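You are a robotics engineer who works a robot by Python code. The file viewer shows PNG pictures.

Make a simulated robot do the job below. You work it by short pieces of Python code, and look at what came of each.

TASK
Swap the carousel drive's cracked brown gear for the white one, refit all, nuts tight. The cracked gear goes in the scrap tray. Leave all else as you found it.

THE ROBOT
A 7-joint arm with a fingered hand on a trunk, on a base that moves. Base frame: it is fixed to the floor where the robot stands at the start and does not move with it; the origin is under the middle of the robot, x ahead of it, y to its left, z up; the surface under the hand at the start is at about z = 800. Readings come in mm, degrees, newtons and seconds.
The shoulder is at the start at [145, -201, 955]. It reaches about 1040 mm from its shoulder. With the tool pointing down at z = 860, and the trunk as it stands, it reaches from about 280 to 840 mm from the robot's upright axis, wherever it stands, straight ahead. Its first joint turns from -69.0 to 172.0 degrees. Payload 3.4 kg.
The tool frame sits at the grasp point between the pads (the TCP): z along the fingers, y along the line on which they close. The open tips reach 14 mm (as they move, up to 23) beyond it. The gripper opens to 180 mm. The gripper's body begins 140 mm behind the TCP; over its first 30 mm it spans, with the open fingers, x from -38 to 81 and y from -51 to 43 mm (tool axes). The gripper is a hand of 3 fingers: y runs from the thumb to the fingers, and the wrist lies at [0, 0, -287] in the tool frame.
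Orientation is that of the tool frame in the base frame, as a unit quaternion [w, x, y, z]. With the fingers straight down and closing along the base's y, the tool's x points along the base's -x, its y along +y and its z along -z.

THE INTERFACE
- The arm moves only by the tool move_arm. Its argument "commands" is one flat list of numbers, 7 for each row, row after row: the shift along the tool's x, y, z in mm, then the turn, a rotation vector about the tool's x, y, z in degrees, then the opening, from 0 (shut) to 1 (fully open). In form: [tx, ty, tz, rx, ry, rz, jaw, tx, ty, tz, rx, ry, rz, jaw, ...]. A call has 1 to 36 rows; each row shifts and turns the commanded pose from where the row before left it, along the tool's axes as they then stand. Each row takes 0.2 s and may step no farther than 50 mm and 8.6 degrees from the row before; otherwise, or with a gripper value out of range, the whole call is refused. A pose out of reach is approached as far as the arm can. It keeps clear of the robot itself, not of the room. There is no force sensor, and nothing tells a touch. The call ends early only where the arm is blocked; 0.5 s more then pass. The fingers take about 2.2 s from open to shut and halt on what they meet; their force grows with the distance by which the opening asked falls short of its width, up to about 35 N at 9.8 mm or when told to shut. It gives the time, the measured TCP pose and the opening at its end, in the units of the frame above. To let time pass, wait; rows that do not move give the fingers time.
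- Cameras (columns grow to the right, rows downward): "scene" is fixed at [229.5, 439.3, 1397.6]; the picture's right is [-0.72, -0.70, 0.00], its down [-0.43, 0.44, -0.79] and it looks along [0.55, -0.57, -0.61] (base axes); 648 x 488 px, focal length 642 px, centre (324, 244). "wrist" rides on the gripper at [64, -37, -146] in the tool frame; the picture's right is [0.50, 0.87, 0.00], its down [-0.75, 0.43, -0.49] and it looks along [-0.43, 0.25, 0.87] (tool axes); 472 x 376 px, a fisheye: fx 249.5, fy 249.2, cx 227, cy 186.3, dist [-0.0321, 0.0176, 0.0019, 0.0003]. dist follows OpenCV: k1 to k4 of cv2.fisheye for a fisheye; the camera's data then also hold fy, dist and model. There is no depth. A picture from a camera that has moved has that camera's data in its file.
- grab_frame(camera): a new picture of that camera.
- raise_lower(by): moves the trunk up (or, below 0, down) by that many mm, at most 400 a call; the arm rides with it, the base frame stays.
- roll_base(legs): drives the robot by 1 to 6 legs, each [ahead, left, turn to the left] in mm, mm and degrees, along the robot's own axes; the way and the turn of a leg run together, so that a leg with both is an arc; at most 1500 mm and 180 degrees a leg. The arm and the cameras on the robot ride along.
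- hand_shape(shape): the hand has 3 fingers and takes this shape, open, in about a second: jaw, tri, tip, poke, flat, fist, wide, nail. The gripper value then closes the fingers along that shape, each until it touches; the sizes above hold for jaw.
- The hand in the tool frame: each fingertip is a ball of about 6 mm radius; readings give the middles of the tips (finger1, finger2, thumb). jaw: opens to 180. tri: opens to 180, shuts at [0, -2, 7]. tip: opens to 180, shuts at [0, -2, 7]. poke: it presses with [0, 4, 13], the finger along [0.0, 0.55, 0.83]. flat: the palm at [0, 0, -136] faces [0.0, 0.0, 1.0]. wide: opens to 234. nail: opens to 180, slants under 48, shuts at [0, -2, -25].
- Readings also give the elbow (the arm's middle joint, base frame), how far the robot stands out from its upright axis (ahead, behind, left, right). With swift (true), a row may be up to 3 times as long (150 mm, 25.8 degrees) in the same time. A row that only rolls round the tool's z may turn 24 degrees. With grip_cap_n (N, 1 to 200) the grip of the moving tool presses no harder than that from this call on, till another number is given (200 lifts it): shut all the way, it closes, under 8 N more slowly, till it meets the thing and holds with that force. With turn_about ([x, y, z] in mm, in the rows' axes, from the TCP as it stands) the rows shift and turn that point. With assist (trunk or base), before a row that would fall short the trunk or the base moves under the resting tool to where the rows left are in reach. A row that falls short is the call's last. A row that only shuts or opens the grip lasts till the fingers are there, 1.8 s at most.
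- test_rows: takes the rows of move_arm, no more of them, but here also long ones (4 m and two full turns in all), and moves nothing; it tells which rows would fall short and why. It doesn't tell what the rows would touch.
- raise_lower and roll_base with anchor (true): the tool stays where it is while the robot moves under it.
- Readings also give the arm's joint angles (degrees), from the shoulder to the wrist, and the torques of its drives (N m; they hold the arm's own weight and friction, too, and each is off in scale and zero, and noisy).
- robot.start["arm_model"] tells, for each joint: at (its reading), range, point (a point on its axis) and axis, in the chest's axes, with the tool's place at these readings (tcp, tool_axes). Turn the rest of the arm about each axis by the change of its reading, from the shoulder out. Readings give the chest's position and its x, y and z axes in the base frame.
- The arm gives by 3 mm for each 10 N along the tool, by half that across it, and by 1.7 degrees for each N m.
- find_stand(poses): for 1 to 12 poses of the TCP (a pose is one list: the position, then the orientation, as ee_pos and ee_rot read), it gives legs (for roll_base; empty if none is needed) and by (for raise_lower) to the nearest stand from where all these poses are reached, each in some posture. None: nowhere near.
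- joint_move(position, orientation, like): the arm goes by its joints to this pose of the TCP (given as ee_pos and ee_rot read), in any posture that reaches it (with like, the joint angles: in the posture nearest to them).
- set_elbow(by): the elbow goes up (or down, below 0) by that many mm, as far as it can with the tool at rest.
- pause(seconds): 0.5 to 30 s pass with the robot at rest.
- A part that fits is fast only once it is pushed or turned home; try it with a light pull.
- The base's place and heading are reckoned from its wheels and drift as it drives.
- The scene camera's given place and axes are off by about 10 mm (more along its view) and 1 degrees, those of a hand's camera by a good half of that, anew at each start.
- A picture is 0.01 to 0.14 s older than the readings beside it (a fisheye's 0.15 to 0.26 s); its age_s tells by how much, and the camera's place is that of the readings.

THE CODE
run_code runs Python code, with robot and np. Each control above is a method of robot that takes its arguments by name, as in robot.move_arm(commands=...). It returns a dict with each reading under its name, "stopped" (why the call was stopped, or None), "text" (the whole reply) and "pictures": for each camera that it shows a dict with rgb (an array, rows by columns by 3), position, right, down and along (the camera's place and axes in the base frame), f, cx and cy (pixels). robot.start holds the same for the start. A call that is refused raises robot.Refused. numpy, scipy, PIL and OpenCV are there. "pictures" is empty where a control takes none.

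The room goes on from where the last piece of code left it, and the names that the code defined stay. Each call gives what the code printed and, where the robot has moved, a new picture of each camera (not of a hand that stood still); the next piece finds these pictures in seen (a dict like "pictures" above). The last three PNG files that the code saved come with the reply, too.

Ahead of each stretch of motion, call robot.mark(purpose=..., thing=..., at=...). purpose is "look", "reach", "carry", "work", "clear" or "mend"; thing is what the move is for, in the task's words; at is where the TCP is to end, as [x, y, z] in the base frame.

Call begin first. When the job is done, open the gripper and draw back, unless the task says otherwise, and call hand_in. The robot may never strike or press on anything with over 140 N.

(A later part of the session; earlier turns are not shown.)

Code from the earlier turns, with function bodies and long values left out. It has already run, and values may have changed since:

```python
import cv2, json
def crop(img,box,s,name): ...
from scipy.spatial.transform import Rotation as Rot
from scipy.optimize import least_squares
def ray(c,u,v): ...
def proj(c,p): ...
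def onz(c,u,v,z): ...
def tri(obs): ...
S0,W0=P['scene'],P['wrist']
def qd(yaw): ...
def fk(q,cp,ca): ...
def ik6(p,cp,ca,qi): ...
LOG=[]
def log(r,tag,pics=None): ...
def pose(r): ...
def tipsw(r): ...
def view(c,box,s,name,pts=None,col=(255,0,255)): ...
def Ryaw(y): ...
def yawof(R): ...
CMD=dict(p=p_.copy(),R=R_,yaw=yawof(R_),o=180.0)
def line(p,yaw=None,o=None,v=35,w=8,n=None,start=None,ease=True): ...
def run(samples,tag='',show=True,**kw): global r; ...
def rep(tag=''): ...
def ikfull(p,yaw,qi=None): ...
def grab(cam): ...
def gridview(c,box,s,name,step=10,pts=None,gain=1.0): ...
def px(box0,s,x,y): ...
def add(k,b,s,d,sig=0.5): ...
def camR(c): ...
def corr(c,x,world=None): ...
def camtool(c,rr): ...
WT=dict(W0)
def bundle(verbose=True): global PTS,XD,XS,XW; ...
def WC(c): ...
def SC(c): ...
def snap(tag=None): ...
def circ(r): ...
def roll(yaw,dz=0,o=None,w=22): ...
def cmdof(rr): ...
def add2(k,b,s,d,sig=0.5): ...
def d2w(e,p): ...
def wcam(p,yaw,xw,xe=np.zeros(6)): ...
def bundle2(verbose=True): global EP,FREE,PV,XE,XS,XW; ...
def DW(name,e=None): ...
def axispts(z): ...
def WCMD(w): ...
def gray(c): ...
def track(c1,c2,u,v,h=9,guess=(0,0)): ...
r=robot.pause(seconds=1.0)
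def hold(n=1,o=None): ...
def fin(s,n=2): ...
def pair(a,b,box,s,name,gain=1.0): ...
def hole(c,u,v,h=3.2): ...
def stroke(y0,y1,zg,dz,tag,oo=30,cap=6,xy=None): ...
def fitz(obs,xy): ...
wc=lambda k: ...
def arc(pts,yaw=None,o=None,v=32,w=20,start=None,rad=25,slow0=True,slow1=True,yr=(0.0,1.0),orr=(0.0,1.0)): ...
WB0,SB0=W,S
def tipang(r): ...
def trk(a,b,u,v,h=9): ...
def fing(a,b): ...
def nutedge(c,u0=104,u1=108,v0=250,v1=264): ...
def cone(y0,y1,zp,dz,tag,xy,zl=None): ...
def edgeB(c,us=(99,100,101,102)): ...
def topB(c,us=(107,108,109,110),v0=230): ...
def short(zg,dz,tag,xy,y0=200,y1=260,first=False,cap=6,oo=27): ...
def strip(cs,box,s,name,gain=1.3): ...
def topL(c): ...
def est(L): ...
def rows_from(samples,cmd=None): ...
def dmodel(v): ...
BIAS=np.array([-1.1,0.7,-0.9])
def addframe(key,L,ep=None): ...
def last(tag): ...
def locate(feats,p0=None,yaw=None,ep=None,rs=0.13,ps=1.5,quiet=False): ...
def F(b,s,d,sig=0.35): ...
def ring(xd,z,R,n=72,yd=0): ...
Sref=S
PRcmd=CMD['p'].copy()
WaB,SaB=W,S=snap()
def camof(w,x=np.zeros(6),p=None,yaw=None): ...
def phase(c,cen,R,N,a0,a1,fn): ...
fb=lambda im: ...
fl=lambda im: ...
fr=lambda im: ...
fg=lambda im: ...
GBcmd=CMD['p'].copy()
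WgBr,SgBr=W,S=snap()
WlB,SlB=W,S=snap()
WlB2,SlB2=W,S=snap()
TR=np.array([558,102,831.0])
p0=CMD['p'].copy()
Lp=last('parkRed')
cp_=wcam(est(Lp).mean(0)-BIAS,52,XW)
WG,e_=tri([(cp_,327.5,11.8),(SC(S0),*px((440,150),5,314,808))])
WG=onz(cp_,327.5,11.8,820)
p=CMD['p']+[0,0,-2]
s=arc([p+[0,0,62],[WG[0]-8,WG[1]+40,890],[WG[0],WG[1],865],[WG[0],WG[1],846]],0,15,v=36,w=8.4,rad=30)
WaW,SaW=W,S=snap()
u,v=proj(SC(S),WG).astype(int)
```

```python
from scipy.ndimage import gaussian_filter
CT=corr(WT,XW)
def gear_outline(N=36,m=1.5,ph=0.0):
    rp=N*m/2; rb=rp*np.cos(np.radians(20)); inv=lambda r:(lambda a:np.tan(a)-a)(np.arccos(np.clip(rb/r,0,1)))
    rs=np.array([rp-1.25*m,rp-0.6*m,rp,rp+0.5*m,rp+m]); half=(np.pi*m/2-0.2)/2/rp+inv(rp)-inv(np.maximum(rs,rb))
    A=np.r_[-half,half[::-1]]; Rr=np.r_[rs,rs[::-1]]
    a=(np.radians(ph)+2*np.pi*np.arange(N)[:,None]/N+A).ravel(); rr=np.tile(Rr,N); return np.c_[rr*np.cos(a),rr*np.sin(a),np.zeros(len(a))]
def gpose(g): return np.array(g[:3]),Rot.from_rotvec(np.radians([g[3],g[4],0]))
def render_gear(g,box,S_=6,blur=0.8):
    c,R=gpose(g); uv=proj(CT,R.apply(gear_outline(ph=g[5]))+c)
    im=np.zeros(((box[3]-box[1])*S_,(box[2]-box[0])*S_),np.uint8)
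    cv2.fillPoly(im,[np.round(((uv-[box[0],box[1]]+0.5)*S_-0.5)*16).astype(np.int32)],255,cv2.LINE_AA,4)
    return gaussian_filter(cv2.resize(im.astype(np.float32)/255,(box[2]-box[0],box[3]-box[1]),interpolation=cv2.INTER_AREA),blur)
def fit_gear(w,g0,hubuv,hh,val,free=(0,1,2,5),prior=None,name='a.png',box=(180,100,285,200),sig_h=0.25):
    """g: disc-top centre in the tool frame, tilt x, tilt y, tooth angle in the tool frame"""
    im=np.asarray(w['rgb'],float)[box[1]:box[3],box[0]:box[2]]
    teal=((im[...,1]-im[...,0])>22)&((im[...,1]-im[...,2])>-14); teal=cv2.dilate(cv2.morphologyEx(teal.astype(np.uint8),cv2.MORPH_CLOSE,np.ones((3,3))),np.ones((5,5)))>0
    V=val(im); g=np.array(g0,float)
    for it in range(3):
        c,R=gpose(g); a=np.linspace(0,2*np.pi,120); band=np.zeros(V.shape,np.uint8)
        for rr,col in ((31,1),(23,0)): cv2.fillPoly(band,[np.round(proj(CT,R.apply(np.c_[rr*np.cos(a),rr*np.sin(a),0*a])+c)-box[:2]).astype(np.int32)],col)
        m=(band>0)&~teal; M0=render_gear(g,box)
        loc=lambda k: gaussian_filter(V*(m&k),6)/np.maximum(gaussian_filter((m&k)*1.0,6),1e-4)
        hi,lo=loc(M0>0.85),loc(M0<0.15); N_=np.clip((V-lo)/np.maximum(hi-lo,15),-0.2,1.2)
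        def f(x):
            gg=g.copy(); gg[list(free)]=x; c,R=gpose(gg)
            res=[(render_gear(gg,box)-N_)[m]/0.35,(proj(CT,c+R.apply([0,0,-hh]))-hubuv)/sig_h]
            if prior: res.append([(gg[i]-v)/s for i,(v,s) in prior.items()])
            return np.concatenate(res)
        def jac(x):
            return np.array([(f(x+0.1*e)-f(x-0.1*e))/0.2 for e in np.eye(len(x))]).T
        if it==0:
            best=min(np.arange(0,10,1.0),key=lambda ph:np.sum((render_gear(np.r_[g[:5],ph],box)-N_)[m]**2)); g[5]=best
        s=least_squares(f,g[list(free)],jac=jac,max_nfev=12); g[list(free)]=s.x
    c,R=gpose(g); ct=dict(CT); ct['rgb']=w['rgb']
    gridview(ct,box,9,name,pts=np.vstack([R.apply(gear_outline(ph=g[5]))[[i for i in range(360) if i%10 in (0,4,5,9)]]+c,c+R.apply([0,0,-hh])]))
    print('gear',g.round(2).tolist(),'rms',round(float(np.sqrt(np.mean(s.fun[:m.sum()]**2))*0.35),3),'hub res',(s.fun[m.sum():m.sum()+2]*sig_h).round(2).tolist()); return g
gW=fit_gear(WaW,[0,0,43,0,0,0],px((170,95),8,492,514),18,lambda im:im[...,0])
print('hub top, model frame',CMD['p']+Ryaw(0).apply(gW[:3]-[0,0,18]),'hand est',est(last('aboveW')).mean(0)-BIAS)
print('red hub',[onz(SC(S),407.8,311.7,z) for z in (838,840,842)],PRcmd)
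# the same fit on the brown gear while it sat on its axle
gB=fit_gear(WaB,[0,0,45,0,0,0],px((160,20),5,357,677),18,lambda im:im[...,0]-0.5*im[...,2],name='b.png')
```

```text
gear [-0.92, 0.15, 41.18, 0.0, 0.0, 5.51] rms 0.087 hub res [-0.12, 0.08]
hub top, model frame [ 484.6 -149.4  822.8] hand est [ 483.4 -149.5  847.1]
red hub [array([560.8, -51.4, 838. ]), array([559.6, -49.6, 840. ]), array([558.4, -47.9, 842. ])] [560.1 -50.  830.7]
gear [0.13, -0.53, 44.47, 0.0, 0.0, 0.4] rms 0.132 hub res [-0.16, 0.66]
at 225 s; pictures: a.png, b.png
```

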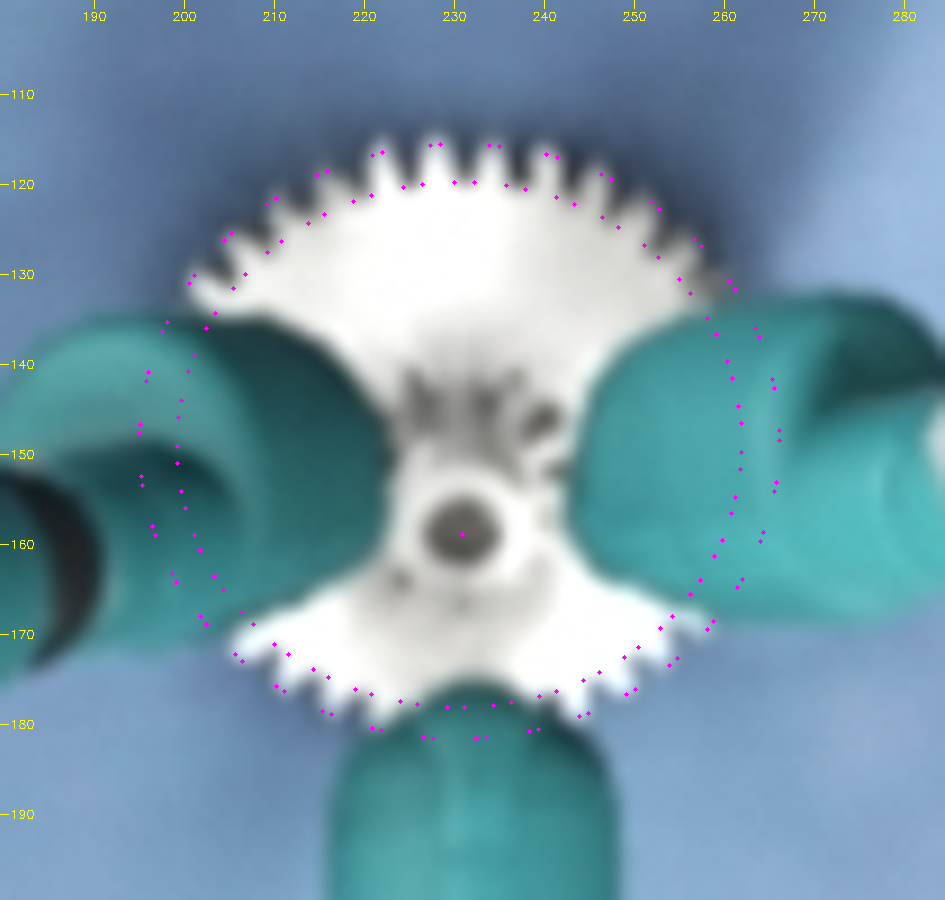

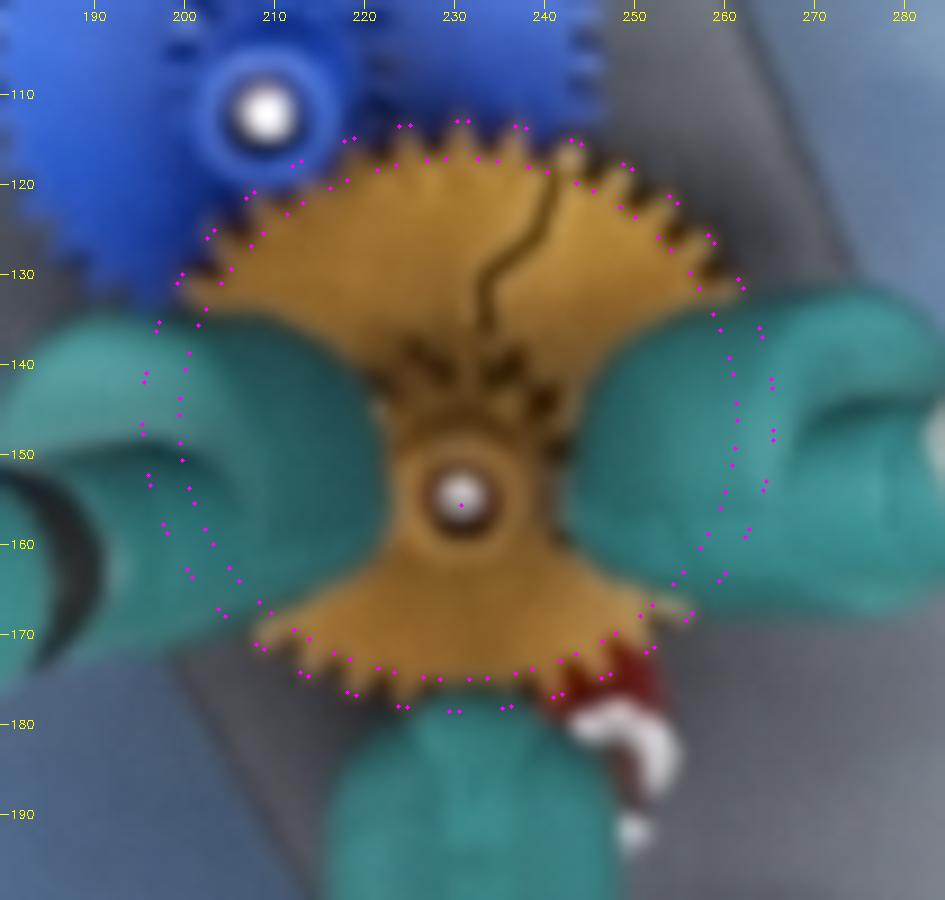

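```python
GW=np.array([485.2,-149.2,827.0])
robot.mark(purpose="reach",thing="white gear",at=GW.tolist())
run(fin(line(GW,4.9,12,n=5),2),'atW')
W,S=snap()
gridview(WCMD(W),(170,95,300,215),8,'a.png',pts=axispts(821.5))
gridview(SC(S),(u-50,v-50,u+50,v+45),9,'b.png')
```

```text
atW t=226.4 pos=[ 482.6 -149.6  826.5] err=[-2.6 -0.4 -0.5] yaw=4.9/4.9 tilt=[-0.11, -0.0] open=13.4 j=[98.5, 96.3, -82.2, 125.3, -87.2, 94.1, 114.0]
   tq=[6.43, 1.85, 8.48, -0.49, 0.82, 0.06, -0.05] tips=[[10.8, 7.0, 6.9], [-11.2, 5.9, 6.5], [0.9, -13.3, 7.4]]
at 226 s; pictures: scene, wrist, a.png, b.png
```

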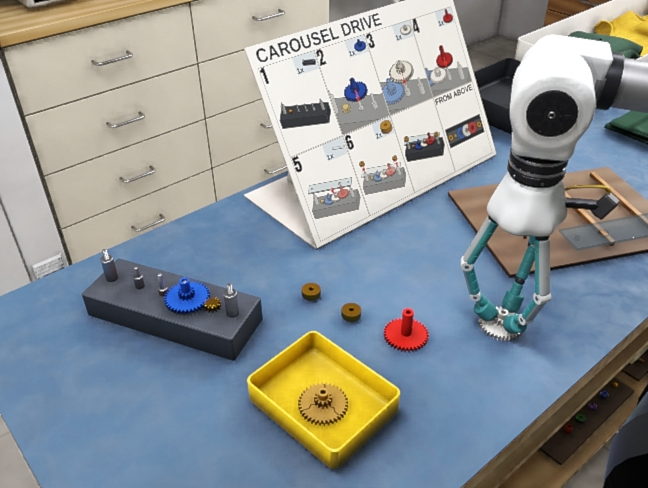

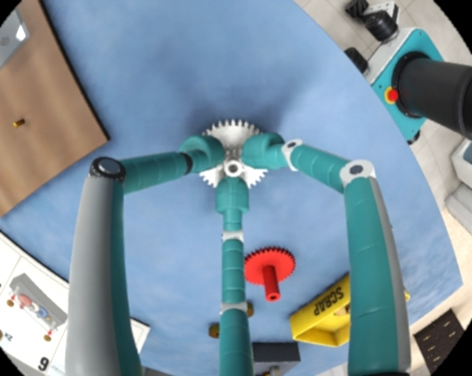

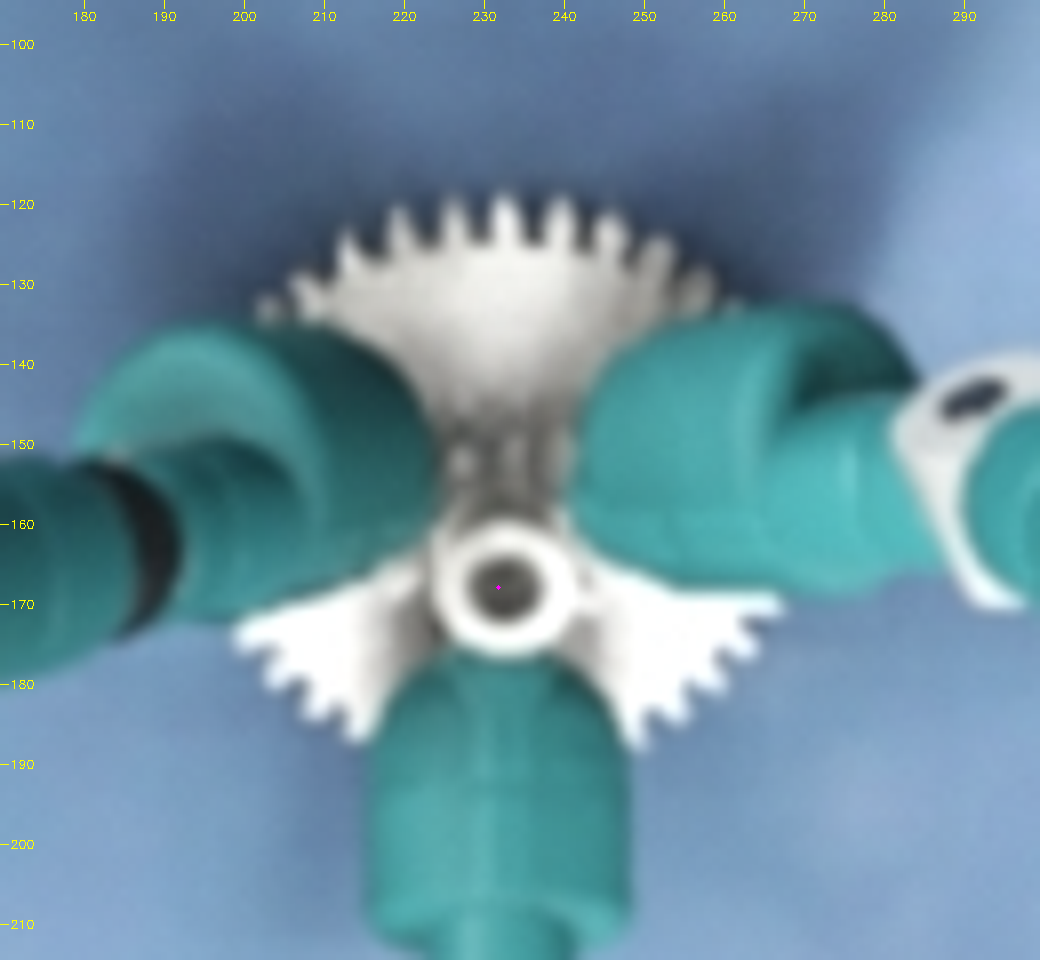

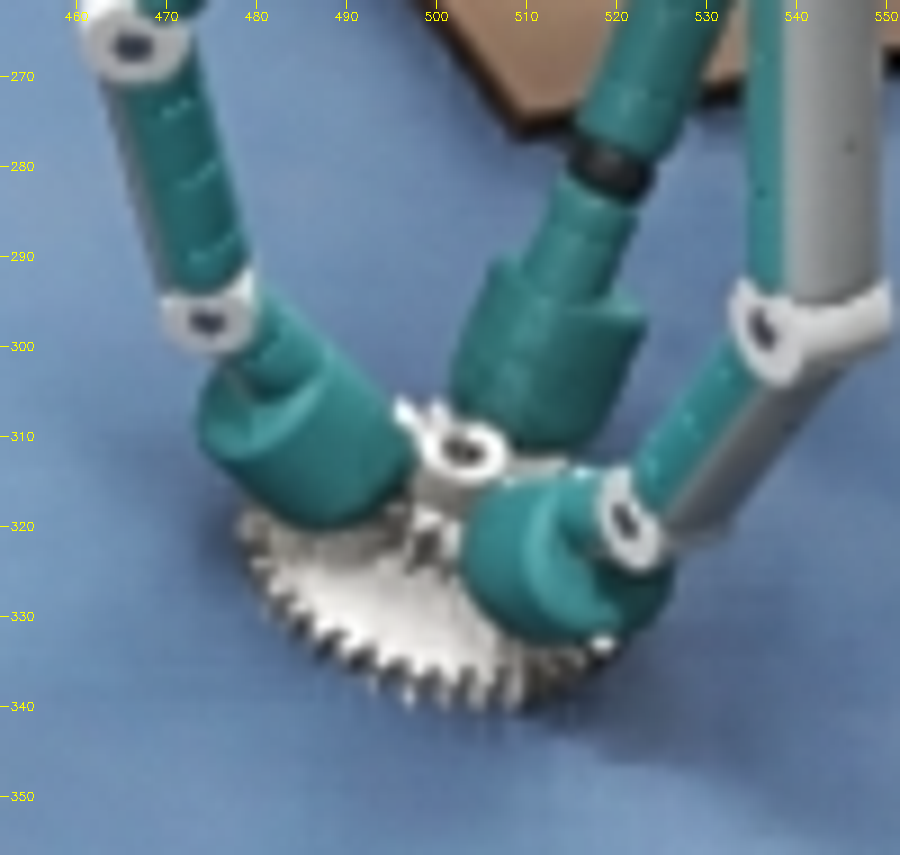

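```python
g=fit_gear(W,[0,0,24,0,0,0],px((170,95),8,505,589),18,lambda im:im[...,0])
g_=fit_gear(WgBr,[0,0,24,0,0,0],px((140,10),4.5,418,713),18,lambda im:im[...,0]-0.5*im[...,2],name='b.png')
print(fing(WaW,W),trk(SaW,S,490,333,6))
```

```text
gear [0.47, 0.31, 22.41, 0.0, 0.0, 0.59] rms 0.105 hub res [-0.08, 0.14]
gear [0.12, 0.3, 23.01, 0.0, 0.0, 0.85] rms 0.189 hub res [-0.14, 0.35]
[[-0.34, -1.89], [-7.8, 3.99], [-1.8, 0.41]] [4.45, 1.52]
at 226 s; pictures: a.png, b.png
```

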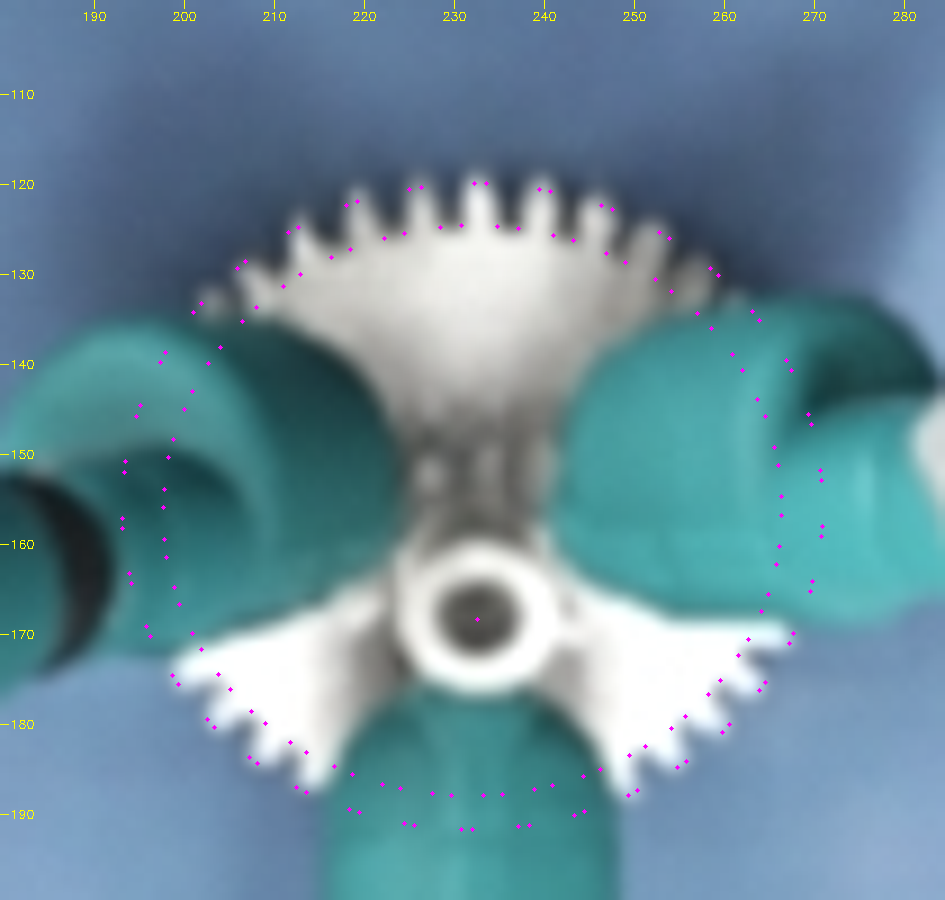

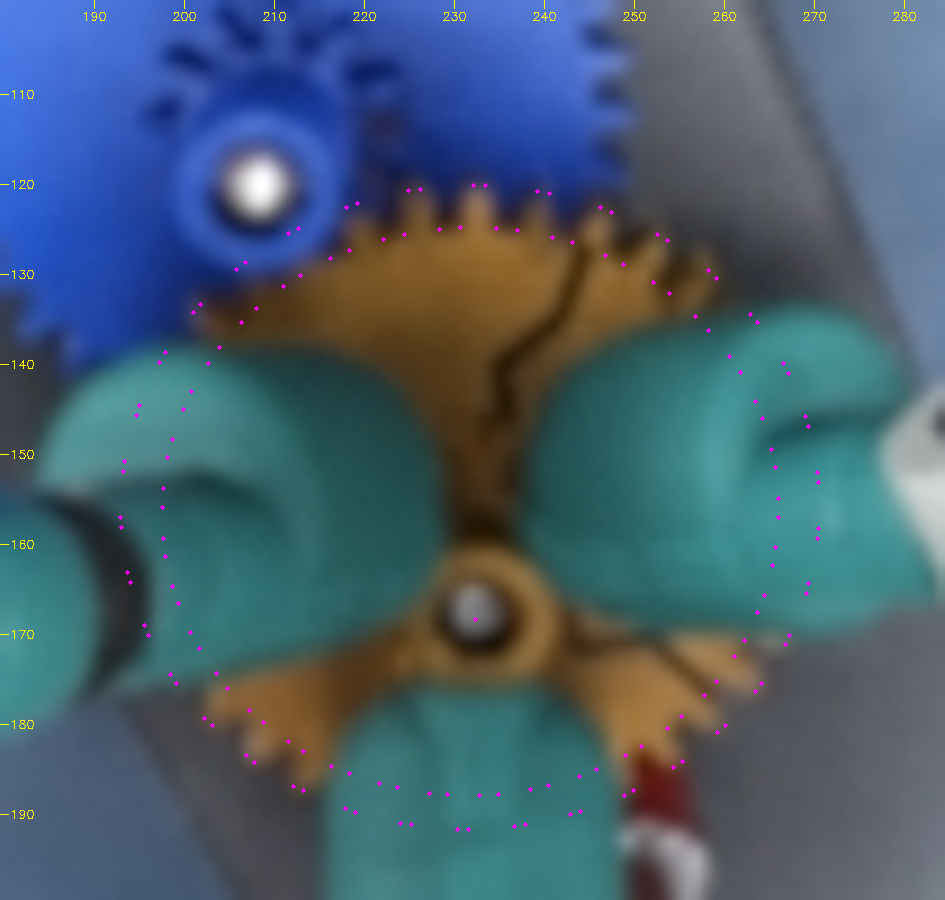

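```python
import inspect
print(CMD)
W,S=snap()
from PIL import Image
Image.fromarray(W['rgb']).resize((944,752),Image.LANCZOS).save('w.png')
Image.fromarray(S['rgb']).resize((1296,976),Image.LANCZOS).save('s.png')
```

```text
{'p': array([ 485.2, -149.2,  827. ]), 'R': Rotation.from_matrix(array([[-1. , -0.1,  0. ],
                            [-0.1,  1. ,  0. ],
                            [-0. ,  0. , -1. ]])), 'yaw': np.float64(4.899999999999902), 'o': np.float64(12.0)}
at 226 s; pictures: w.png, s.png
```

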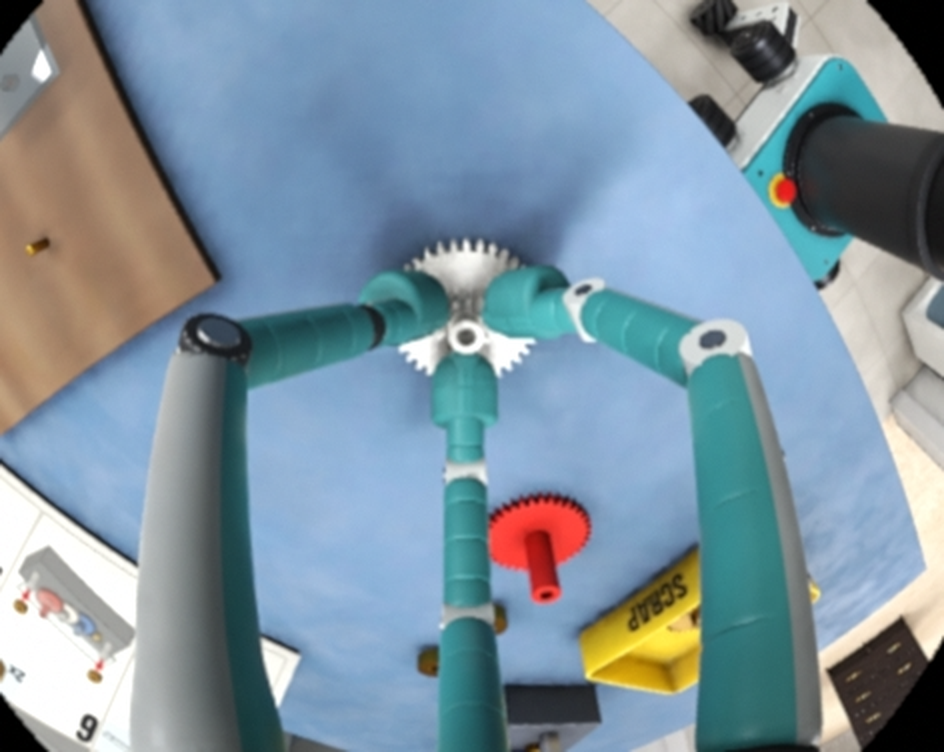

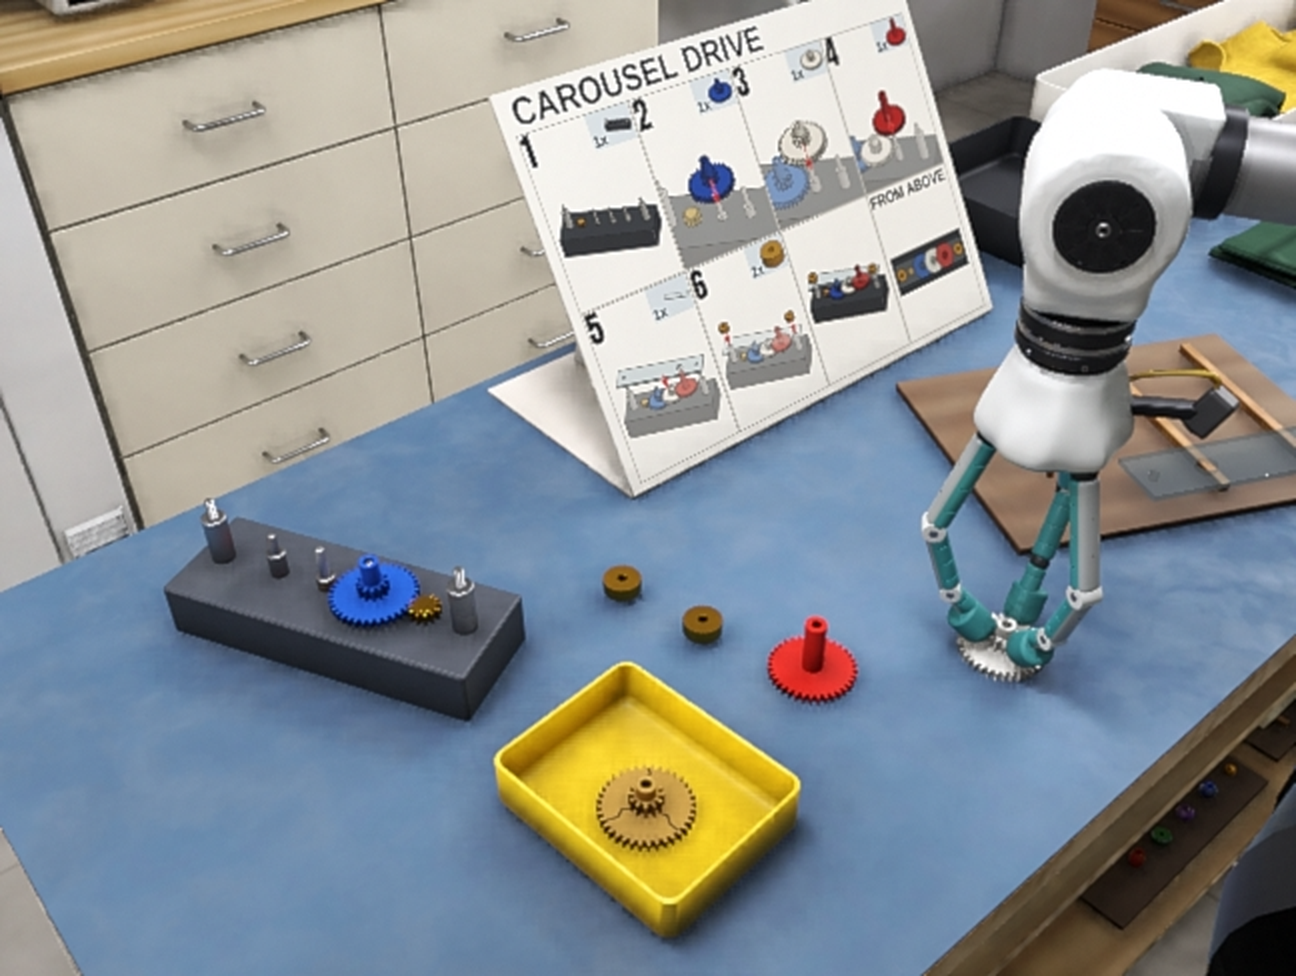

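```python
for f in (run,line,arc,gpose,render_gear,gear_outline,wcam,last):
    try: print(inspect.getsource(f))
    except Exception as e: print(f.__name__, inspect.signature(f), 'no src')
for L in LOG[-14:]: print(L['tag'],L['cmd']['p'].round(1),round(L['cmd']['yaw'],1),L['cmd']['o'], est(L).round(1).tolist())
print(r['text'])
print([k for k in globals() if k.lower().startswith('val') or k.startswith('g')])
```

```text
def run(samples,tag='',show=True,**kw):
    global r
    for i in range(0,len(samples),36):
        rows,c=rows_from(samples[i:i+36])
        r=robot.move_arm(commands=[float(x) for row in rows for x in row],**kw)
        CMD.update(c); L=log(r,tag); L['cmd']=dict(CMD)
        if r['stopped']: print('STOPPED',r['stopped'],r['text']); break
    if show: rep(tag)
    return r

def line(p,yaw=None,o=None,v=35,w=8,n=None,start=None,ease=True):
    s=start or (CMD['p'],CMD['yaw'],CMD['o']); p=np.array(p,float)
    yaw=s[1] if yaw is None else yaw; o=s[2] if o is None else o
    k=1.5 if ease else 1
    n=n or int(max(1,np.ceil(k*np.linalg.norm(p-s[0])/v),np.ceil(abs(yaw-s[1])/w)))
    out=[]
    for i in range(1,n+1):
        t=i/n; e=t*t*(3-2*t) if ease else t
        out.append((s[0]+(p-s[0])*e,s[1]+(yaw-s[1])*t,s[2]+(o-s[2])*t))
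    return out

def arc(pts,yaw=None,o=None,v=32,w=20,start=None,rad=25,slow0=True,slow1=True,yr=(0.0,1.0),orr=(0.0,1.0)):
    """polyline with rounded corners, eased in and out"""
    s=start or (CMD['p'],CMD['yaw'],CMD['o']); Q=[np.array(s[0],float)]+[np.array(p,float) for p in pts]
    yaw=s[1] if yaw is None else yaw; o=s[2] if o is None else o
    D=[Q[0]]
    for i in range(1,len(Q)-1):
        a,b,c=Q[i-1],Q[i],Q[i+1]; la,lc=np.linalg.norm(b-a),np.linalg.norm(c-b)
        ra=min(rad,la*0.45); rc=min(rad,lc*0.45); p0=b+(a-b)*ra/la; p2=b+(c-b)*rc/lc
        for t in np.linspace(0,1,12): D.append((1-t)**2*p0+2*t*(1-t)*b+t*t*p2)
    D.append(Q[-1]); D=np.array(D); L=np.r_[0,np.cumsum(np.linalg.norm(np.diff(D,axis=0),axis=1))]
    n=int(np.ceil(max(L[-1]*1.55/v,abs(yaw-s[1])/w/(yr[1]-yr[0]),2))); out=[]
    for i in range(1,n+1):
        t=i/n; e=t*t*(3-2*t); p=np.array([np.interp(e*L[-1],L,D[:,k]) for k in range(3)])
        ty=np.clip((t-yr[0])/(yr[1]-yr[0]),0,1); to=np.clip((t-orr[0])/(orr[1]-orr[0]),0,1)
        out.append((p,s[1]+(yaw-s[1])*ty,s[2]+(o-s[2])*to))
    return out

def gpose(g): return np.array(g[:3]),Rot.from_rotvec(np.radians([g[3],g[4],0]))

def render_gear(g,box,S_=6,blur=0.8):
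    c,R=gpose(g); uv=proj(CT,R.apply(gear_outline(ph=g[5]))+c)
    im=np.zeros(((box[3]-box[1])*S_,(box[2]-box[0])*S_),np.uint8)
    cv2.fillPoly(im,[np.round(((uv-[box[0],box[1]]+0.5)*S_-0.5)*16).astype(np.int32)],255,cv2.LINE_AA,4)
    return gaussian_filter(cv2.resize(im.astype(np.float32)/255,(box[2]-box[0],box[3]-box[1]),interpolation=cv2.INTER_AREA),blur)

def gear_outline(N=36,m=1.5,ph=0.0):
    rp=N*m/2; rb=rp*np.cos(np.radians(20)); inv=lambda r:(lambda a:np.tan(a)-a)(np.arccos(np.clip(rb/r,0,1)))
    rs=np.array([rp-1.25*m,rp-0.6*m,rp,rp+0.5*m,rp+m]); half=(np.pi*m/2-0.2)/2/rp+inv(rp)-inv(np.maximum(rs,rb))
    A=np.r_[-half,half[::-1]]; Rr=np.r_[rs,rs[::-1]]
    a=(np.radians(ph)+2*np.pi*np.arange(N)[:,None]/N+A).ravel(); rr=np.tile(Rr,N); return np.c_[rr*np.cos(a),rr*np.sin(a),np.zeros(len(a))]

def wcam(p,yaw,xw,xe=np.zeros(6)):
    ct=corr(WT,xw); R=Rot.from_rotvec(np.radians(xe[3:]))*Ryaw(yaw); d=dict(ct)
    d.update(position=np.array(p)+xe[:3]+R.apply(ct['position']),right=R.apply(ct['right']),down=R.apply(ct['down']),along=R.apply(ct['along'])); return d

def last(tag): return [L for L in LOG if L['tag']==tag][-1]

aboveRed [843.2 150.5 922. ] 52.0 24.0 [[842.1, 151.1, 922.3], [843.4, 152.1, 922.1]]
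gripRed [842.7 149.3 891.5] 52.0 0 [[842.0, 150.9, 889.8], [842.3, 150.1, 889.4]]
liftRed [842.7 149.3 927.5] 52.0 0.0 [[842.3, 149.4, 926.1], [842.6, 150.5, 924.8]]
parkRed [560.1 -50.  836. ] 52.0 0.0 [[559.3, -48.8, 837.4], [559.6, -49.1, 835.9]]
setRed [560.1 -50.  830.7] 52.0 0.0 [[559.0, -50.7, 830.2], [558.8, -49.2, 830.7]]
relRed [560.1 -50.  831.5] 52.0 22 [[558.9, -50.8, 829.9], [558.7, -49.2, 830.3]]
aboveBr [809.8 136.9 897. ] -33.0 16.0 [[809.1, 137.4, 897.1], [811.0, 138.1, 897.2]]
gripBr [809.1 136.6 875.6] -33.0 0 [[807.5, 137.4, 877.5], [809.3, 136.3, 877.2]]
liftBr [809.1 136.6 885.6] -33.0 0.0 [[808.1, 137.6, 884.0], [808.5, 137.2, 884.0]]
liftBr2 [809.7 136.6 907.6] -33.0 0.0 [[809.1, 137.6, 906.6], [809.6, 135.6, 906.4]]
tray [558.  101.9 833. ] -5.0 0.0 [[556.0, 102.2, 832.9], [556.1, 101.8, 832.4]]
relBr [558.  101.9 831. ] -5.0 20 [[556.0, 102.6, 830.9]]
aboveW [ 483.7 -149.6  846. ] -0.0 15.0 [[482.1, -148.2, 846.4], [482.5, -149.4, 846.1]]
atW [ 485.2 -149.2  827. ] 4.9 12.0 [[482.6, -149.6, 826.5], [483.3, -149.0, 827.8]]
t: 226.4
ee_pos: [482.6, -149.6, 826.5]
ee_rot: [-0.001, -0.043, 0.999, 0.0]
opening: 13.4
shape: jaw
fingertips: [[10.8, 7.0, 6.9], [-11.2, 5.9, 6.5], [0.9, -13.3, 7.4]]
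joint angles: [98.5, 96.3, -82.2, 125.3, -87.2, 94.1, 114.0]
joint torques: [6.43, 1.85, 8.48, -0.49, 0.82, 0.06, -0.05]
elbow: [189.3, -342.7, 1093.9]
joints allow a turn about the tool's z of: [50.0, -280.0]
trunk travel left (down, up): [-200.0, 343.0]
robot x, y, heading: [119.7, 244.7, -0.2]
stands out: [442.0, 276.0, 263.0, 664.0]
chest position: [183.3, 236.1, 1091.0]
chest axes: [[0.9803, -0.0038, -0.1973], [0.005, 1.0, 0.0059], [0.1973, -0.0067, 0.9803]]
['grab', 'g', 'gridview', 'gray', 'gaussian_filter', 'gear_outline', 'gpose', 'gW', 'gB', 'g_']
at 226 s; pictures: none, as the robot has not moved
```

```python
robot.mark(purpose='reach',thing='white gear',at=CMD['p'].tolist())
W0w,S0w=snap()
run(fin([(CMD['p'].copy(),CMD['yaw'],0)],1),'gripW',grip_cap_n=5)
W,S=snap(); WgW,SgW=W,S
print(circ(r), r['opening'], r['fingertips'])
hu=hole(W,232.5,168.2); print(hu, hole(W0w,232.5,168.2))
valW=lambda im: im[...,0]
g1=fit_gear(W,gW,hu,18,valW,free=(0,1,2,5),name='a.png')
g2=fit_gear(W,g1,hu,18,valW,free=(0,1,2,3,4,5),name='a.png')
pair(S0w,S,(465,285,545,350),8,'b.png')
pair(W0w,W,(185,105,280,200),7,'c.png')
```

```text
gripW t=227.4 pos=[ 483.5 -149.5  828.6] err=[-1.7 -0.3  1.6] yaw=4.9/4.9 tilt=[-0.11, -0.0] open=7.3 j=[98.5, 96.2, -82.2, 125.2, -87.2, 94.1, 114.0]
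   tq=[6.0, 0.44, 7.81, -0.99, 0.7, -0.2, 0.0] tips=[[10.1, 5.6, 6.9], [-9.5, 6.2, 7.9], [0.5, -10.1, 6.6]]
(array([ 0.1,  0.9, 11. ]), array([-0.2,  0.9,  0. ])) 7.3 [[10.1, 5.6, 6.9], [-9.5, 6.2, 7.9], [0.5, -10.1, 6.6]]
[232.9 168. ] [232.6 168.5]
gear [1.04, 0.1, 22.98, 0.0, 0.0, 0.9] rms 0.102 hub res [-0.24, -0.94]
gear [1.13, 0.02, 22.46, 0.45, -0.28, 0.97] rms 0.098 hub res [0.0, -0.78]
at 227 s; pictures: scene, wrist, a.png, b.png, c.png
```

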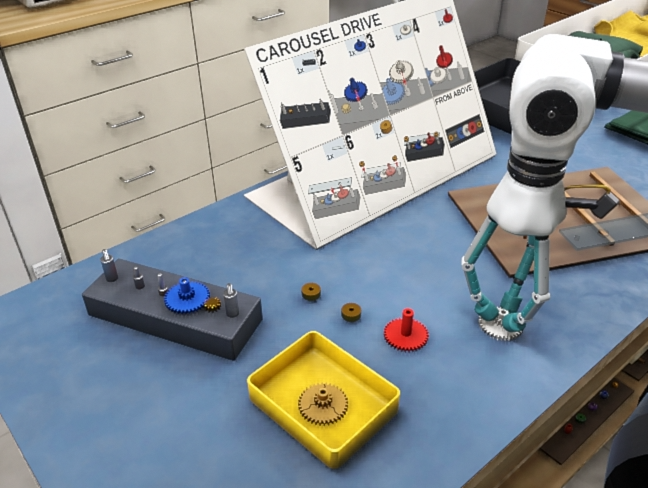

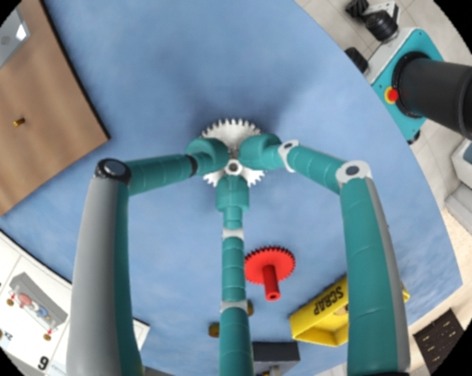

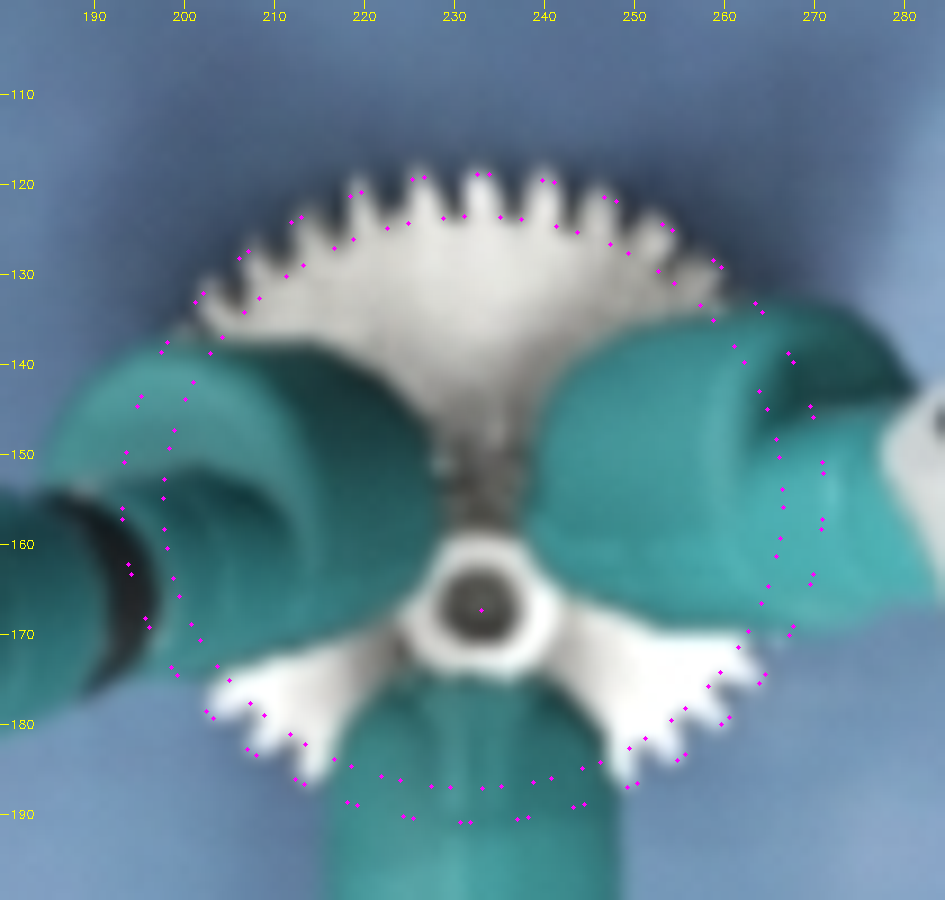

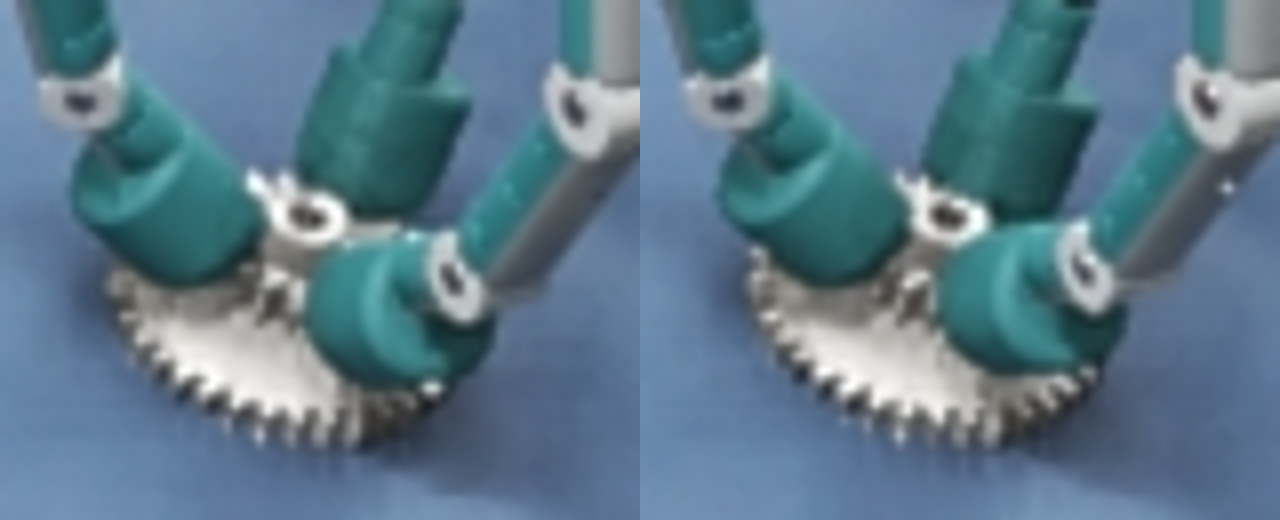

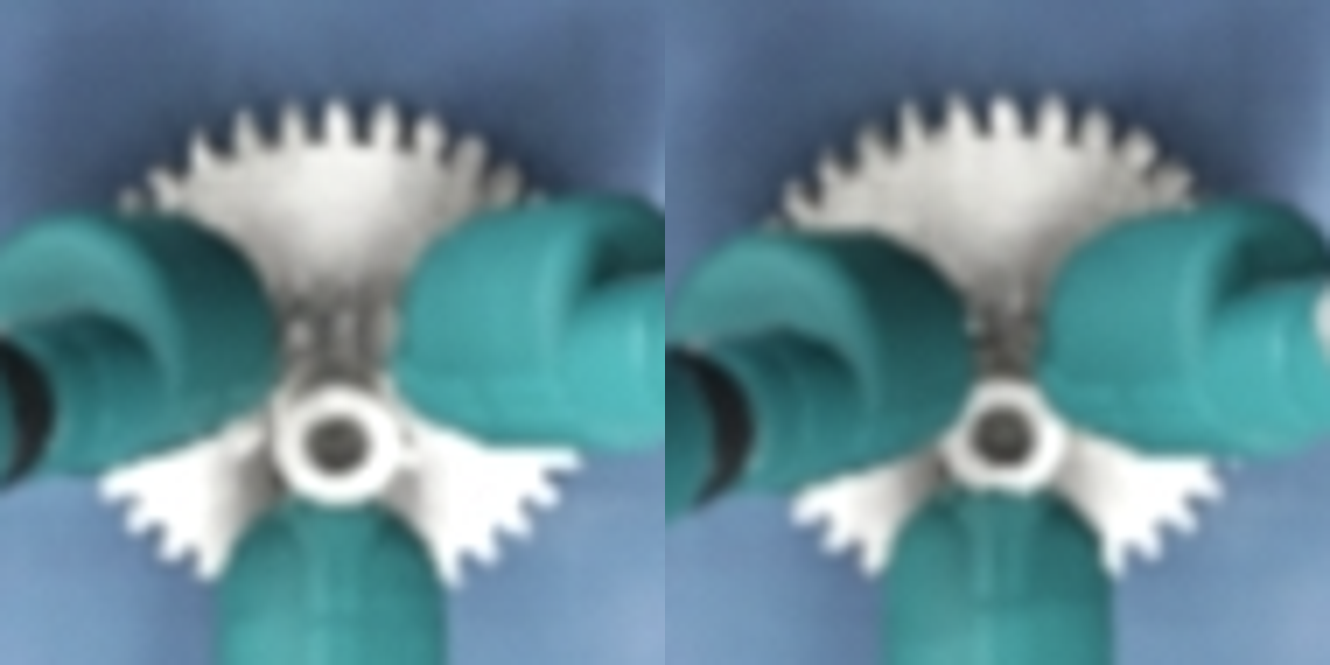

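```python
robot.mark(purpose='carry',thing='white gear',at=[809.3,136.7,876])
run(fin(line(CMD['p']+[0,0,14],n=4),2),'liftW')
W,S=snap(); WlW=W
print(circ(r), r['opening'])
def hole2(c,u,v,h=4.6):
    g=np.asarray(c['rgb'],float).mean(2)
    for _ in range(6):
        yy,xx=np.mgrid[int(v)-8:int(v)+10,int(u)-8:int(u)+10]; d=np.hypot((xx-u),(yy-v)); m=np.clip(h+1.2-d,0,1)
        bg=np.percentile(g[yy,xx][(d>h+0.8)&(d<h+2.5)],70); lo=np.median(g[yy,xx][d<2.5]); w=np.clip((0.75*bg+0.25*lo-g[yy,xx])/(0.5*(bg-lo)),0,1)*m
        u,v=(w*xx).sum()/w.sum(),(w*yy).sum()/w.sum()
    return np.array([u,v])
print(hole2(W0w,232.5,168),hole2(WgW,232.5,168)); hu=hole2(W,232.5,168); print(hu)
g1=fit_gear(W,g1,hu,18,valW,free=(0,1,2,5),name='a.png')
g2=fit_gear(W,g1,hu,18,valW,free=(0,1,2,3,4,5),name='a.png')
pair(SgW,S,(465,275,545,350),8,'b.png')
```

```text
liftW t=228.7 pos=[ 481.8 -148.2  842.3] err=[-3.4  1.   1.3] yaw=4.9/4.9 tilt=[-0.11, -0.0] open=6.6 j=[99.2, 95.9, -80.6, 125.1, -85.9, 96.1, 114.3]
   tq=[7.28, 0.47, 8.95, -0.8, 0.94, 0.1, 0.02] tips=[[8.7, 6.4, 7.1], [-9.5, 6.2, 7.9], [-0.1, -8.5, 7.6]]
(array([-0.3,  1.7, 10.2]), array([0.2, 1.7, 0. ])) 6.6
[232.6 168.1] [232.6 167. ]
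[233.6 168.2]
gear [1.14, -0.04, 22.67, 0.0, 0.0, 1.81] rms 0.142 hub res [-0.99, -1.13]
gear [1.48, -0.41, 21.71, 2.49, 0.53, 2.1] rms 0.137 hub res [-0.29, -0.46]
at 229 s; pictures: scene, wrist, a.png, b.png
```

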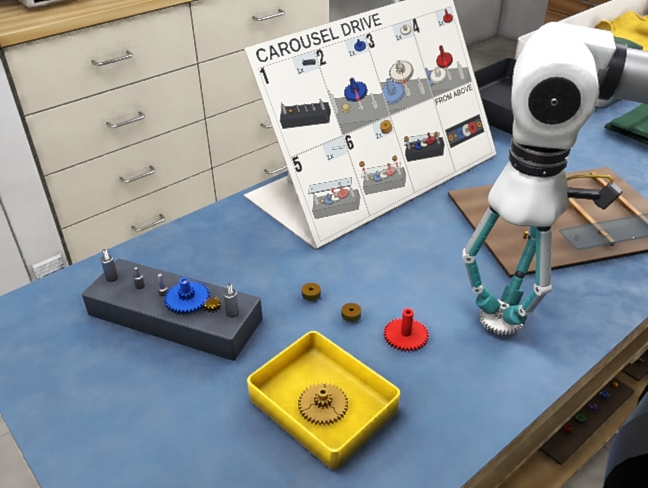

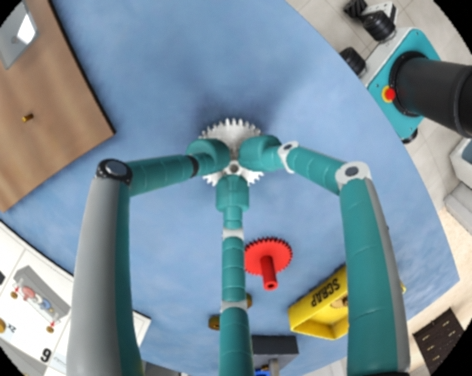

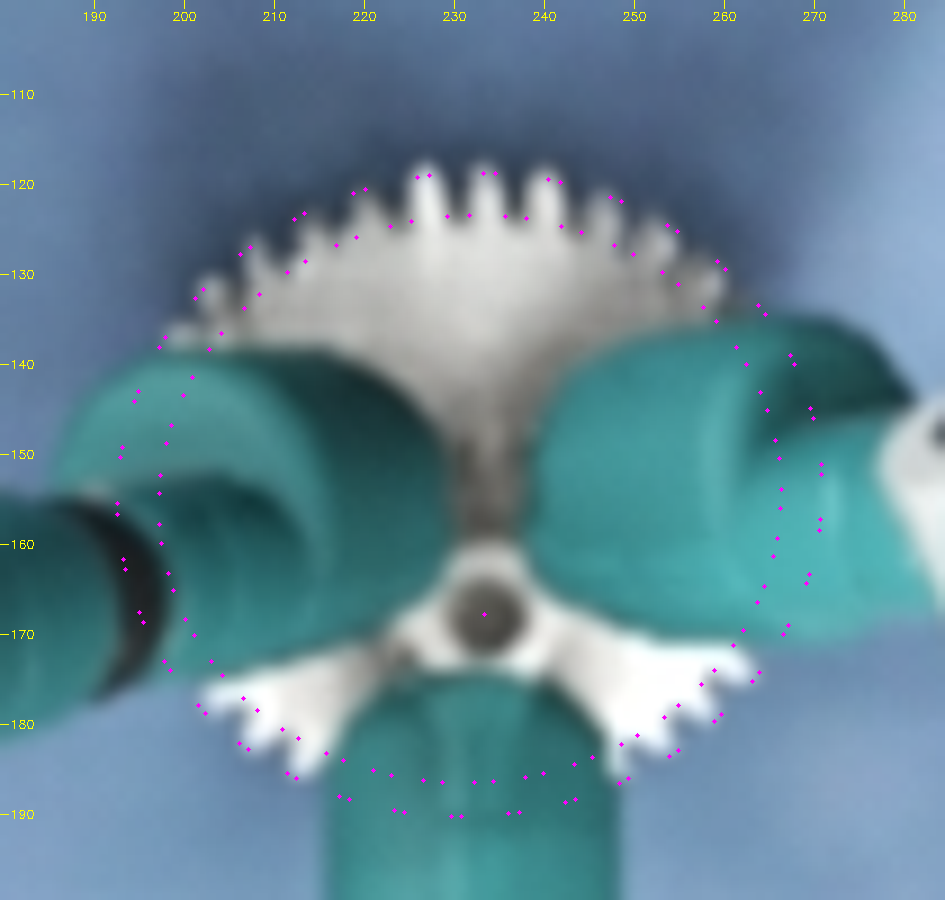

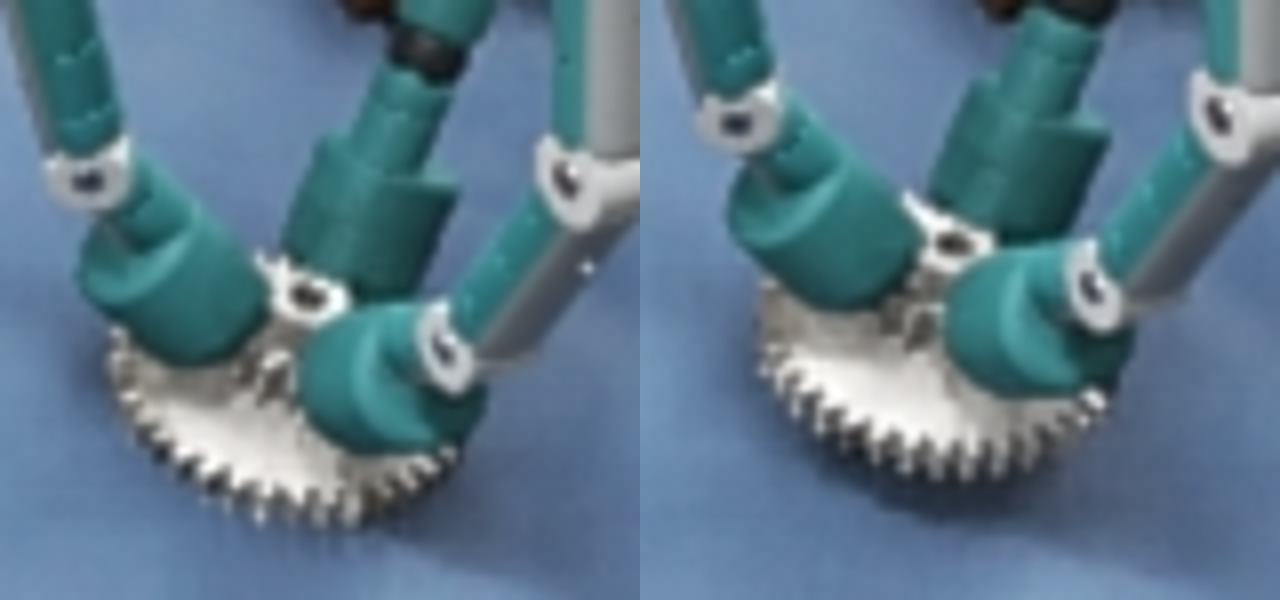

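```python
g=g2.copy(); c,R=gpose(g); bot=c+R.apply([0,0,6]); print('bottom in tool',bot)
yaw=-31.7
ax=np.array([809.8,137.0]); 
d=Ryaw(yaw).apply(bot); tgt=np.r_[ax-[0.4,0.3]-d[:2],904.0]; print(d,tgt)
robot.mark(purpose='carry',thing='white gear',at=[tgt[0],tgt[1],876])
p=CMD['p']
s=arc([[p[0]+8,p[1]+6,922],[tgt[0]-4,tgt[1]-4,930],tgt],yaw,0,v=26,w=8,rad=45,yr=(0.15,0.85))
P=np.array([x[0] for x in s]); print(len(s)); 
for q in P: print(q.round(0).tolist(), 'dRed',round(np.hypot(*(q[:2]-[560,-50]))),'dStud',round(np.hypot(*(q[:2]-[717,99]))),'dBlue',round(np.hypot(*(q[:2]-DW('blue')[:2]))),'bottom',round(q[2]-29))
```

```text
bottom in tool [ 1.5 -0.7 27.7]
[ -1.7   0.2 -27.7] [811.1 136.5 904. ]
31
[485.0, -149.0, 843.0] dRed 124 dStud 339 dBlue 399 bottom 814
[486.0, -149.0, 847.0] dRed 124 dStud 339 dBlue 398 bottom 818
[486.0, -148.0, 854.0] dRed 123 dStud 338 dBlue 397 bottom 825
[487.0, -148.0, 864.0] dRed 122 dStud 337 dBlue 396 bottom 835
[489.0, -147.0, 876.0] dRed 120 dStud 335 dBlue 395 bottom 847
[490.0, -145.0, 890.0] dRed 118 dStud 333 dBlue 393 bottom 861
[495.0, -141.0, 905.0] dRed 112 dStud 327 dBlue 386 bottom 876
[505.0, -133.0, 917.0] dRed 99 dStud 314 dBlue 373 bottom 888
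[519.0, -120.0, 922.0] dRed 81 dStud 295 dBlue 354 bottom 893
[535.0, -107.0, 923.0] dRed 62 dStud 275 dBlue 334 bottom 894
[551.0, -92.0, 923.0] dRed 43 dStud 253 dBlue 312 bottom 894
[569.0, -77.0, 924.0] dRed 28 dStud 230 dBlue 289 bottom 895
[586.0, -61.0, 924.0] dRed 29 dStud 207 dBlue 265 bottom 895
[604.0, -45.0, 925.0] dRed 45 dStud 183 dBlue 241 bottom 896
[623.0, -29.0, 925.0] dRed 66 dStud 159 dBlue 217 bottom 896
[641.0, -13.0, 926.0] dRed 89 dStud 135 dBlue 192 bottom 897
[660.0, 3.0, 926.0] dRed 113 dStud 112 dBlue 168 bottom 897
[678.0, 19.0, 927.0] dRed 136 dStud 89 dBlue 144 bottom 898
[695.0, 34.0, 927.0] dRed 160 dStud 68 dBlue 120 bottom 898
[713.0, 50.0, 928.0] dRed 182 dStud 50 dBlue 98 bottom 899
[729.0, 64.0, 928.0] dRed 204 dStud 37 dBlue 76 bottom 899
[745.0, 78.0, 928.0] dRed 225 dStud 35 dBlue 56 bottom 899
[760.0, 91.0, 929.0] dRed 244 dStud 43 dBlue 37 bottom 900
[773.0, 103.0, 929.0] dRed 262 dStud 56 dBlue 21 bottom 900
[785.0, 113.0, 929.0] dRed 278 dStud 70 dBlue 13 bottom 900
[796.0, 123.0, 928.0] dRed 292 dStud 82 dBlue 19 bottom 899
[805.0, 130.0, 924.0] dRed 304 dStud 93 dBlue 29 bottom 895
[809.0, 134.0, 917.0] dRed 310 dStud 99 dBlue 34 bottom 888
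[810.0, 136.0, 910.0] dRed 311 dStud 100 dBlue 36 bottom 881
[811.0, 136.0, 906.0] dRed 312 dStud 101 dBlue 37 bottom 877
[811.0, 136.0, 904.0] dRed 313 dStud 101 dBlue 37 bottom 875
at 229 s; pictures: none, as the robot has not moved
```

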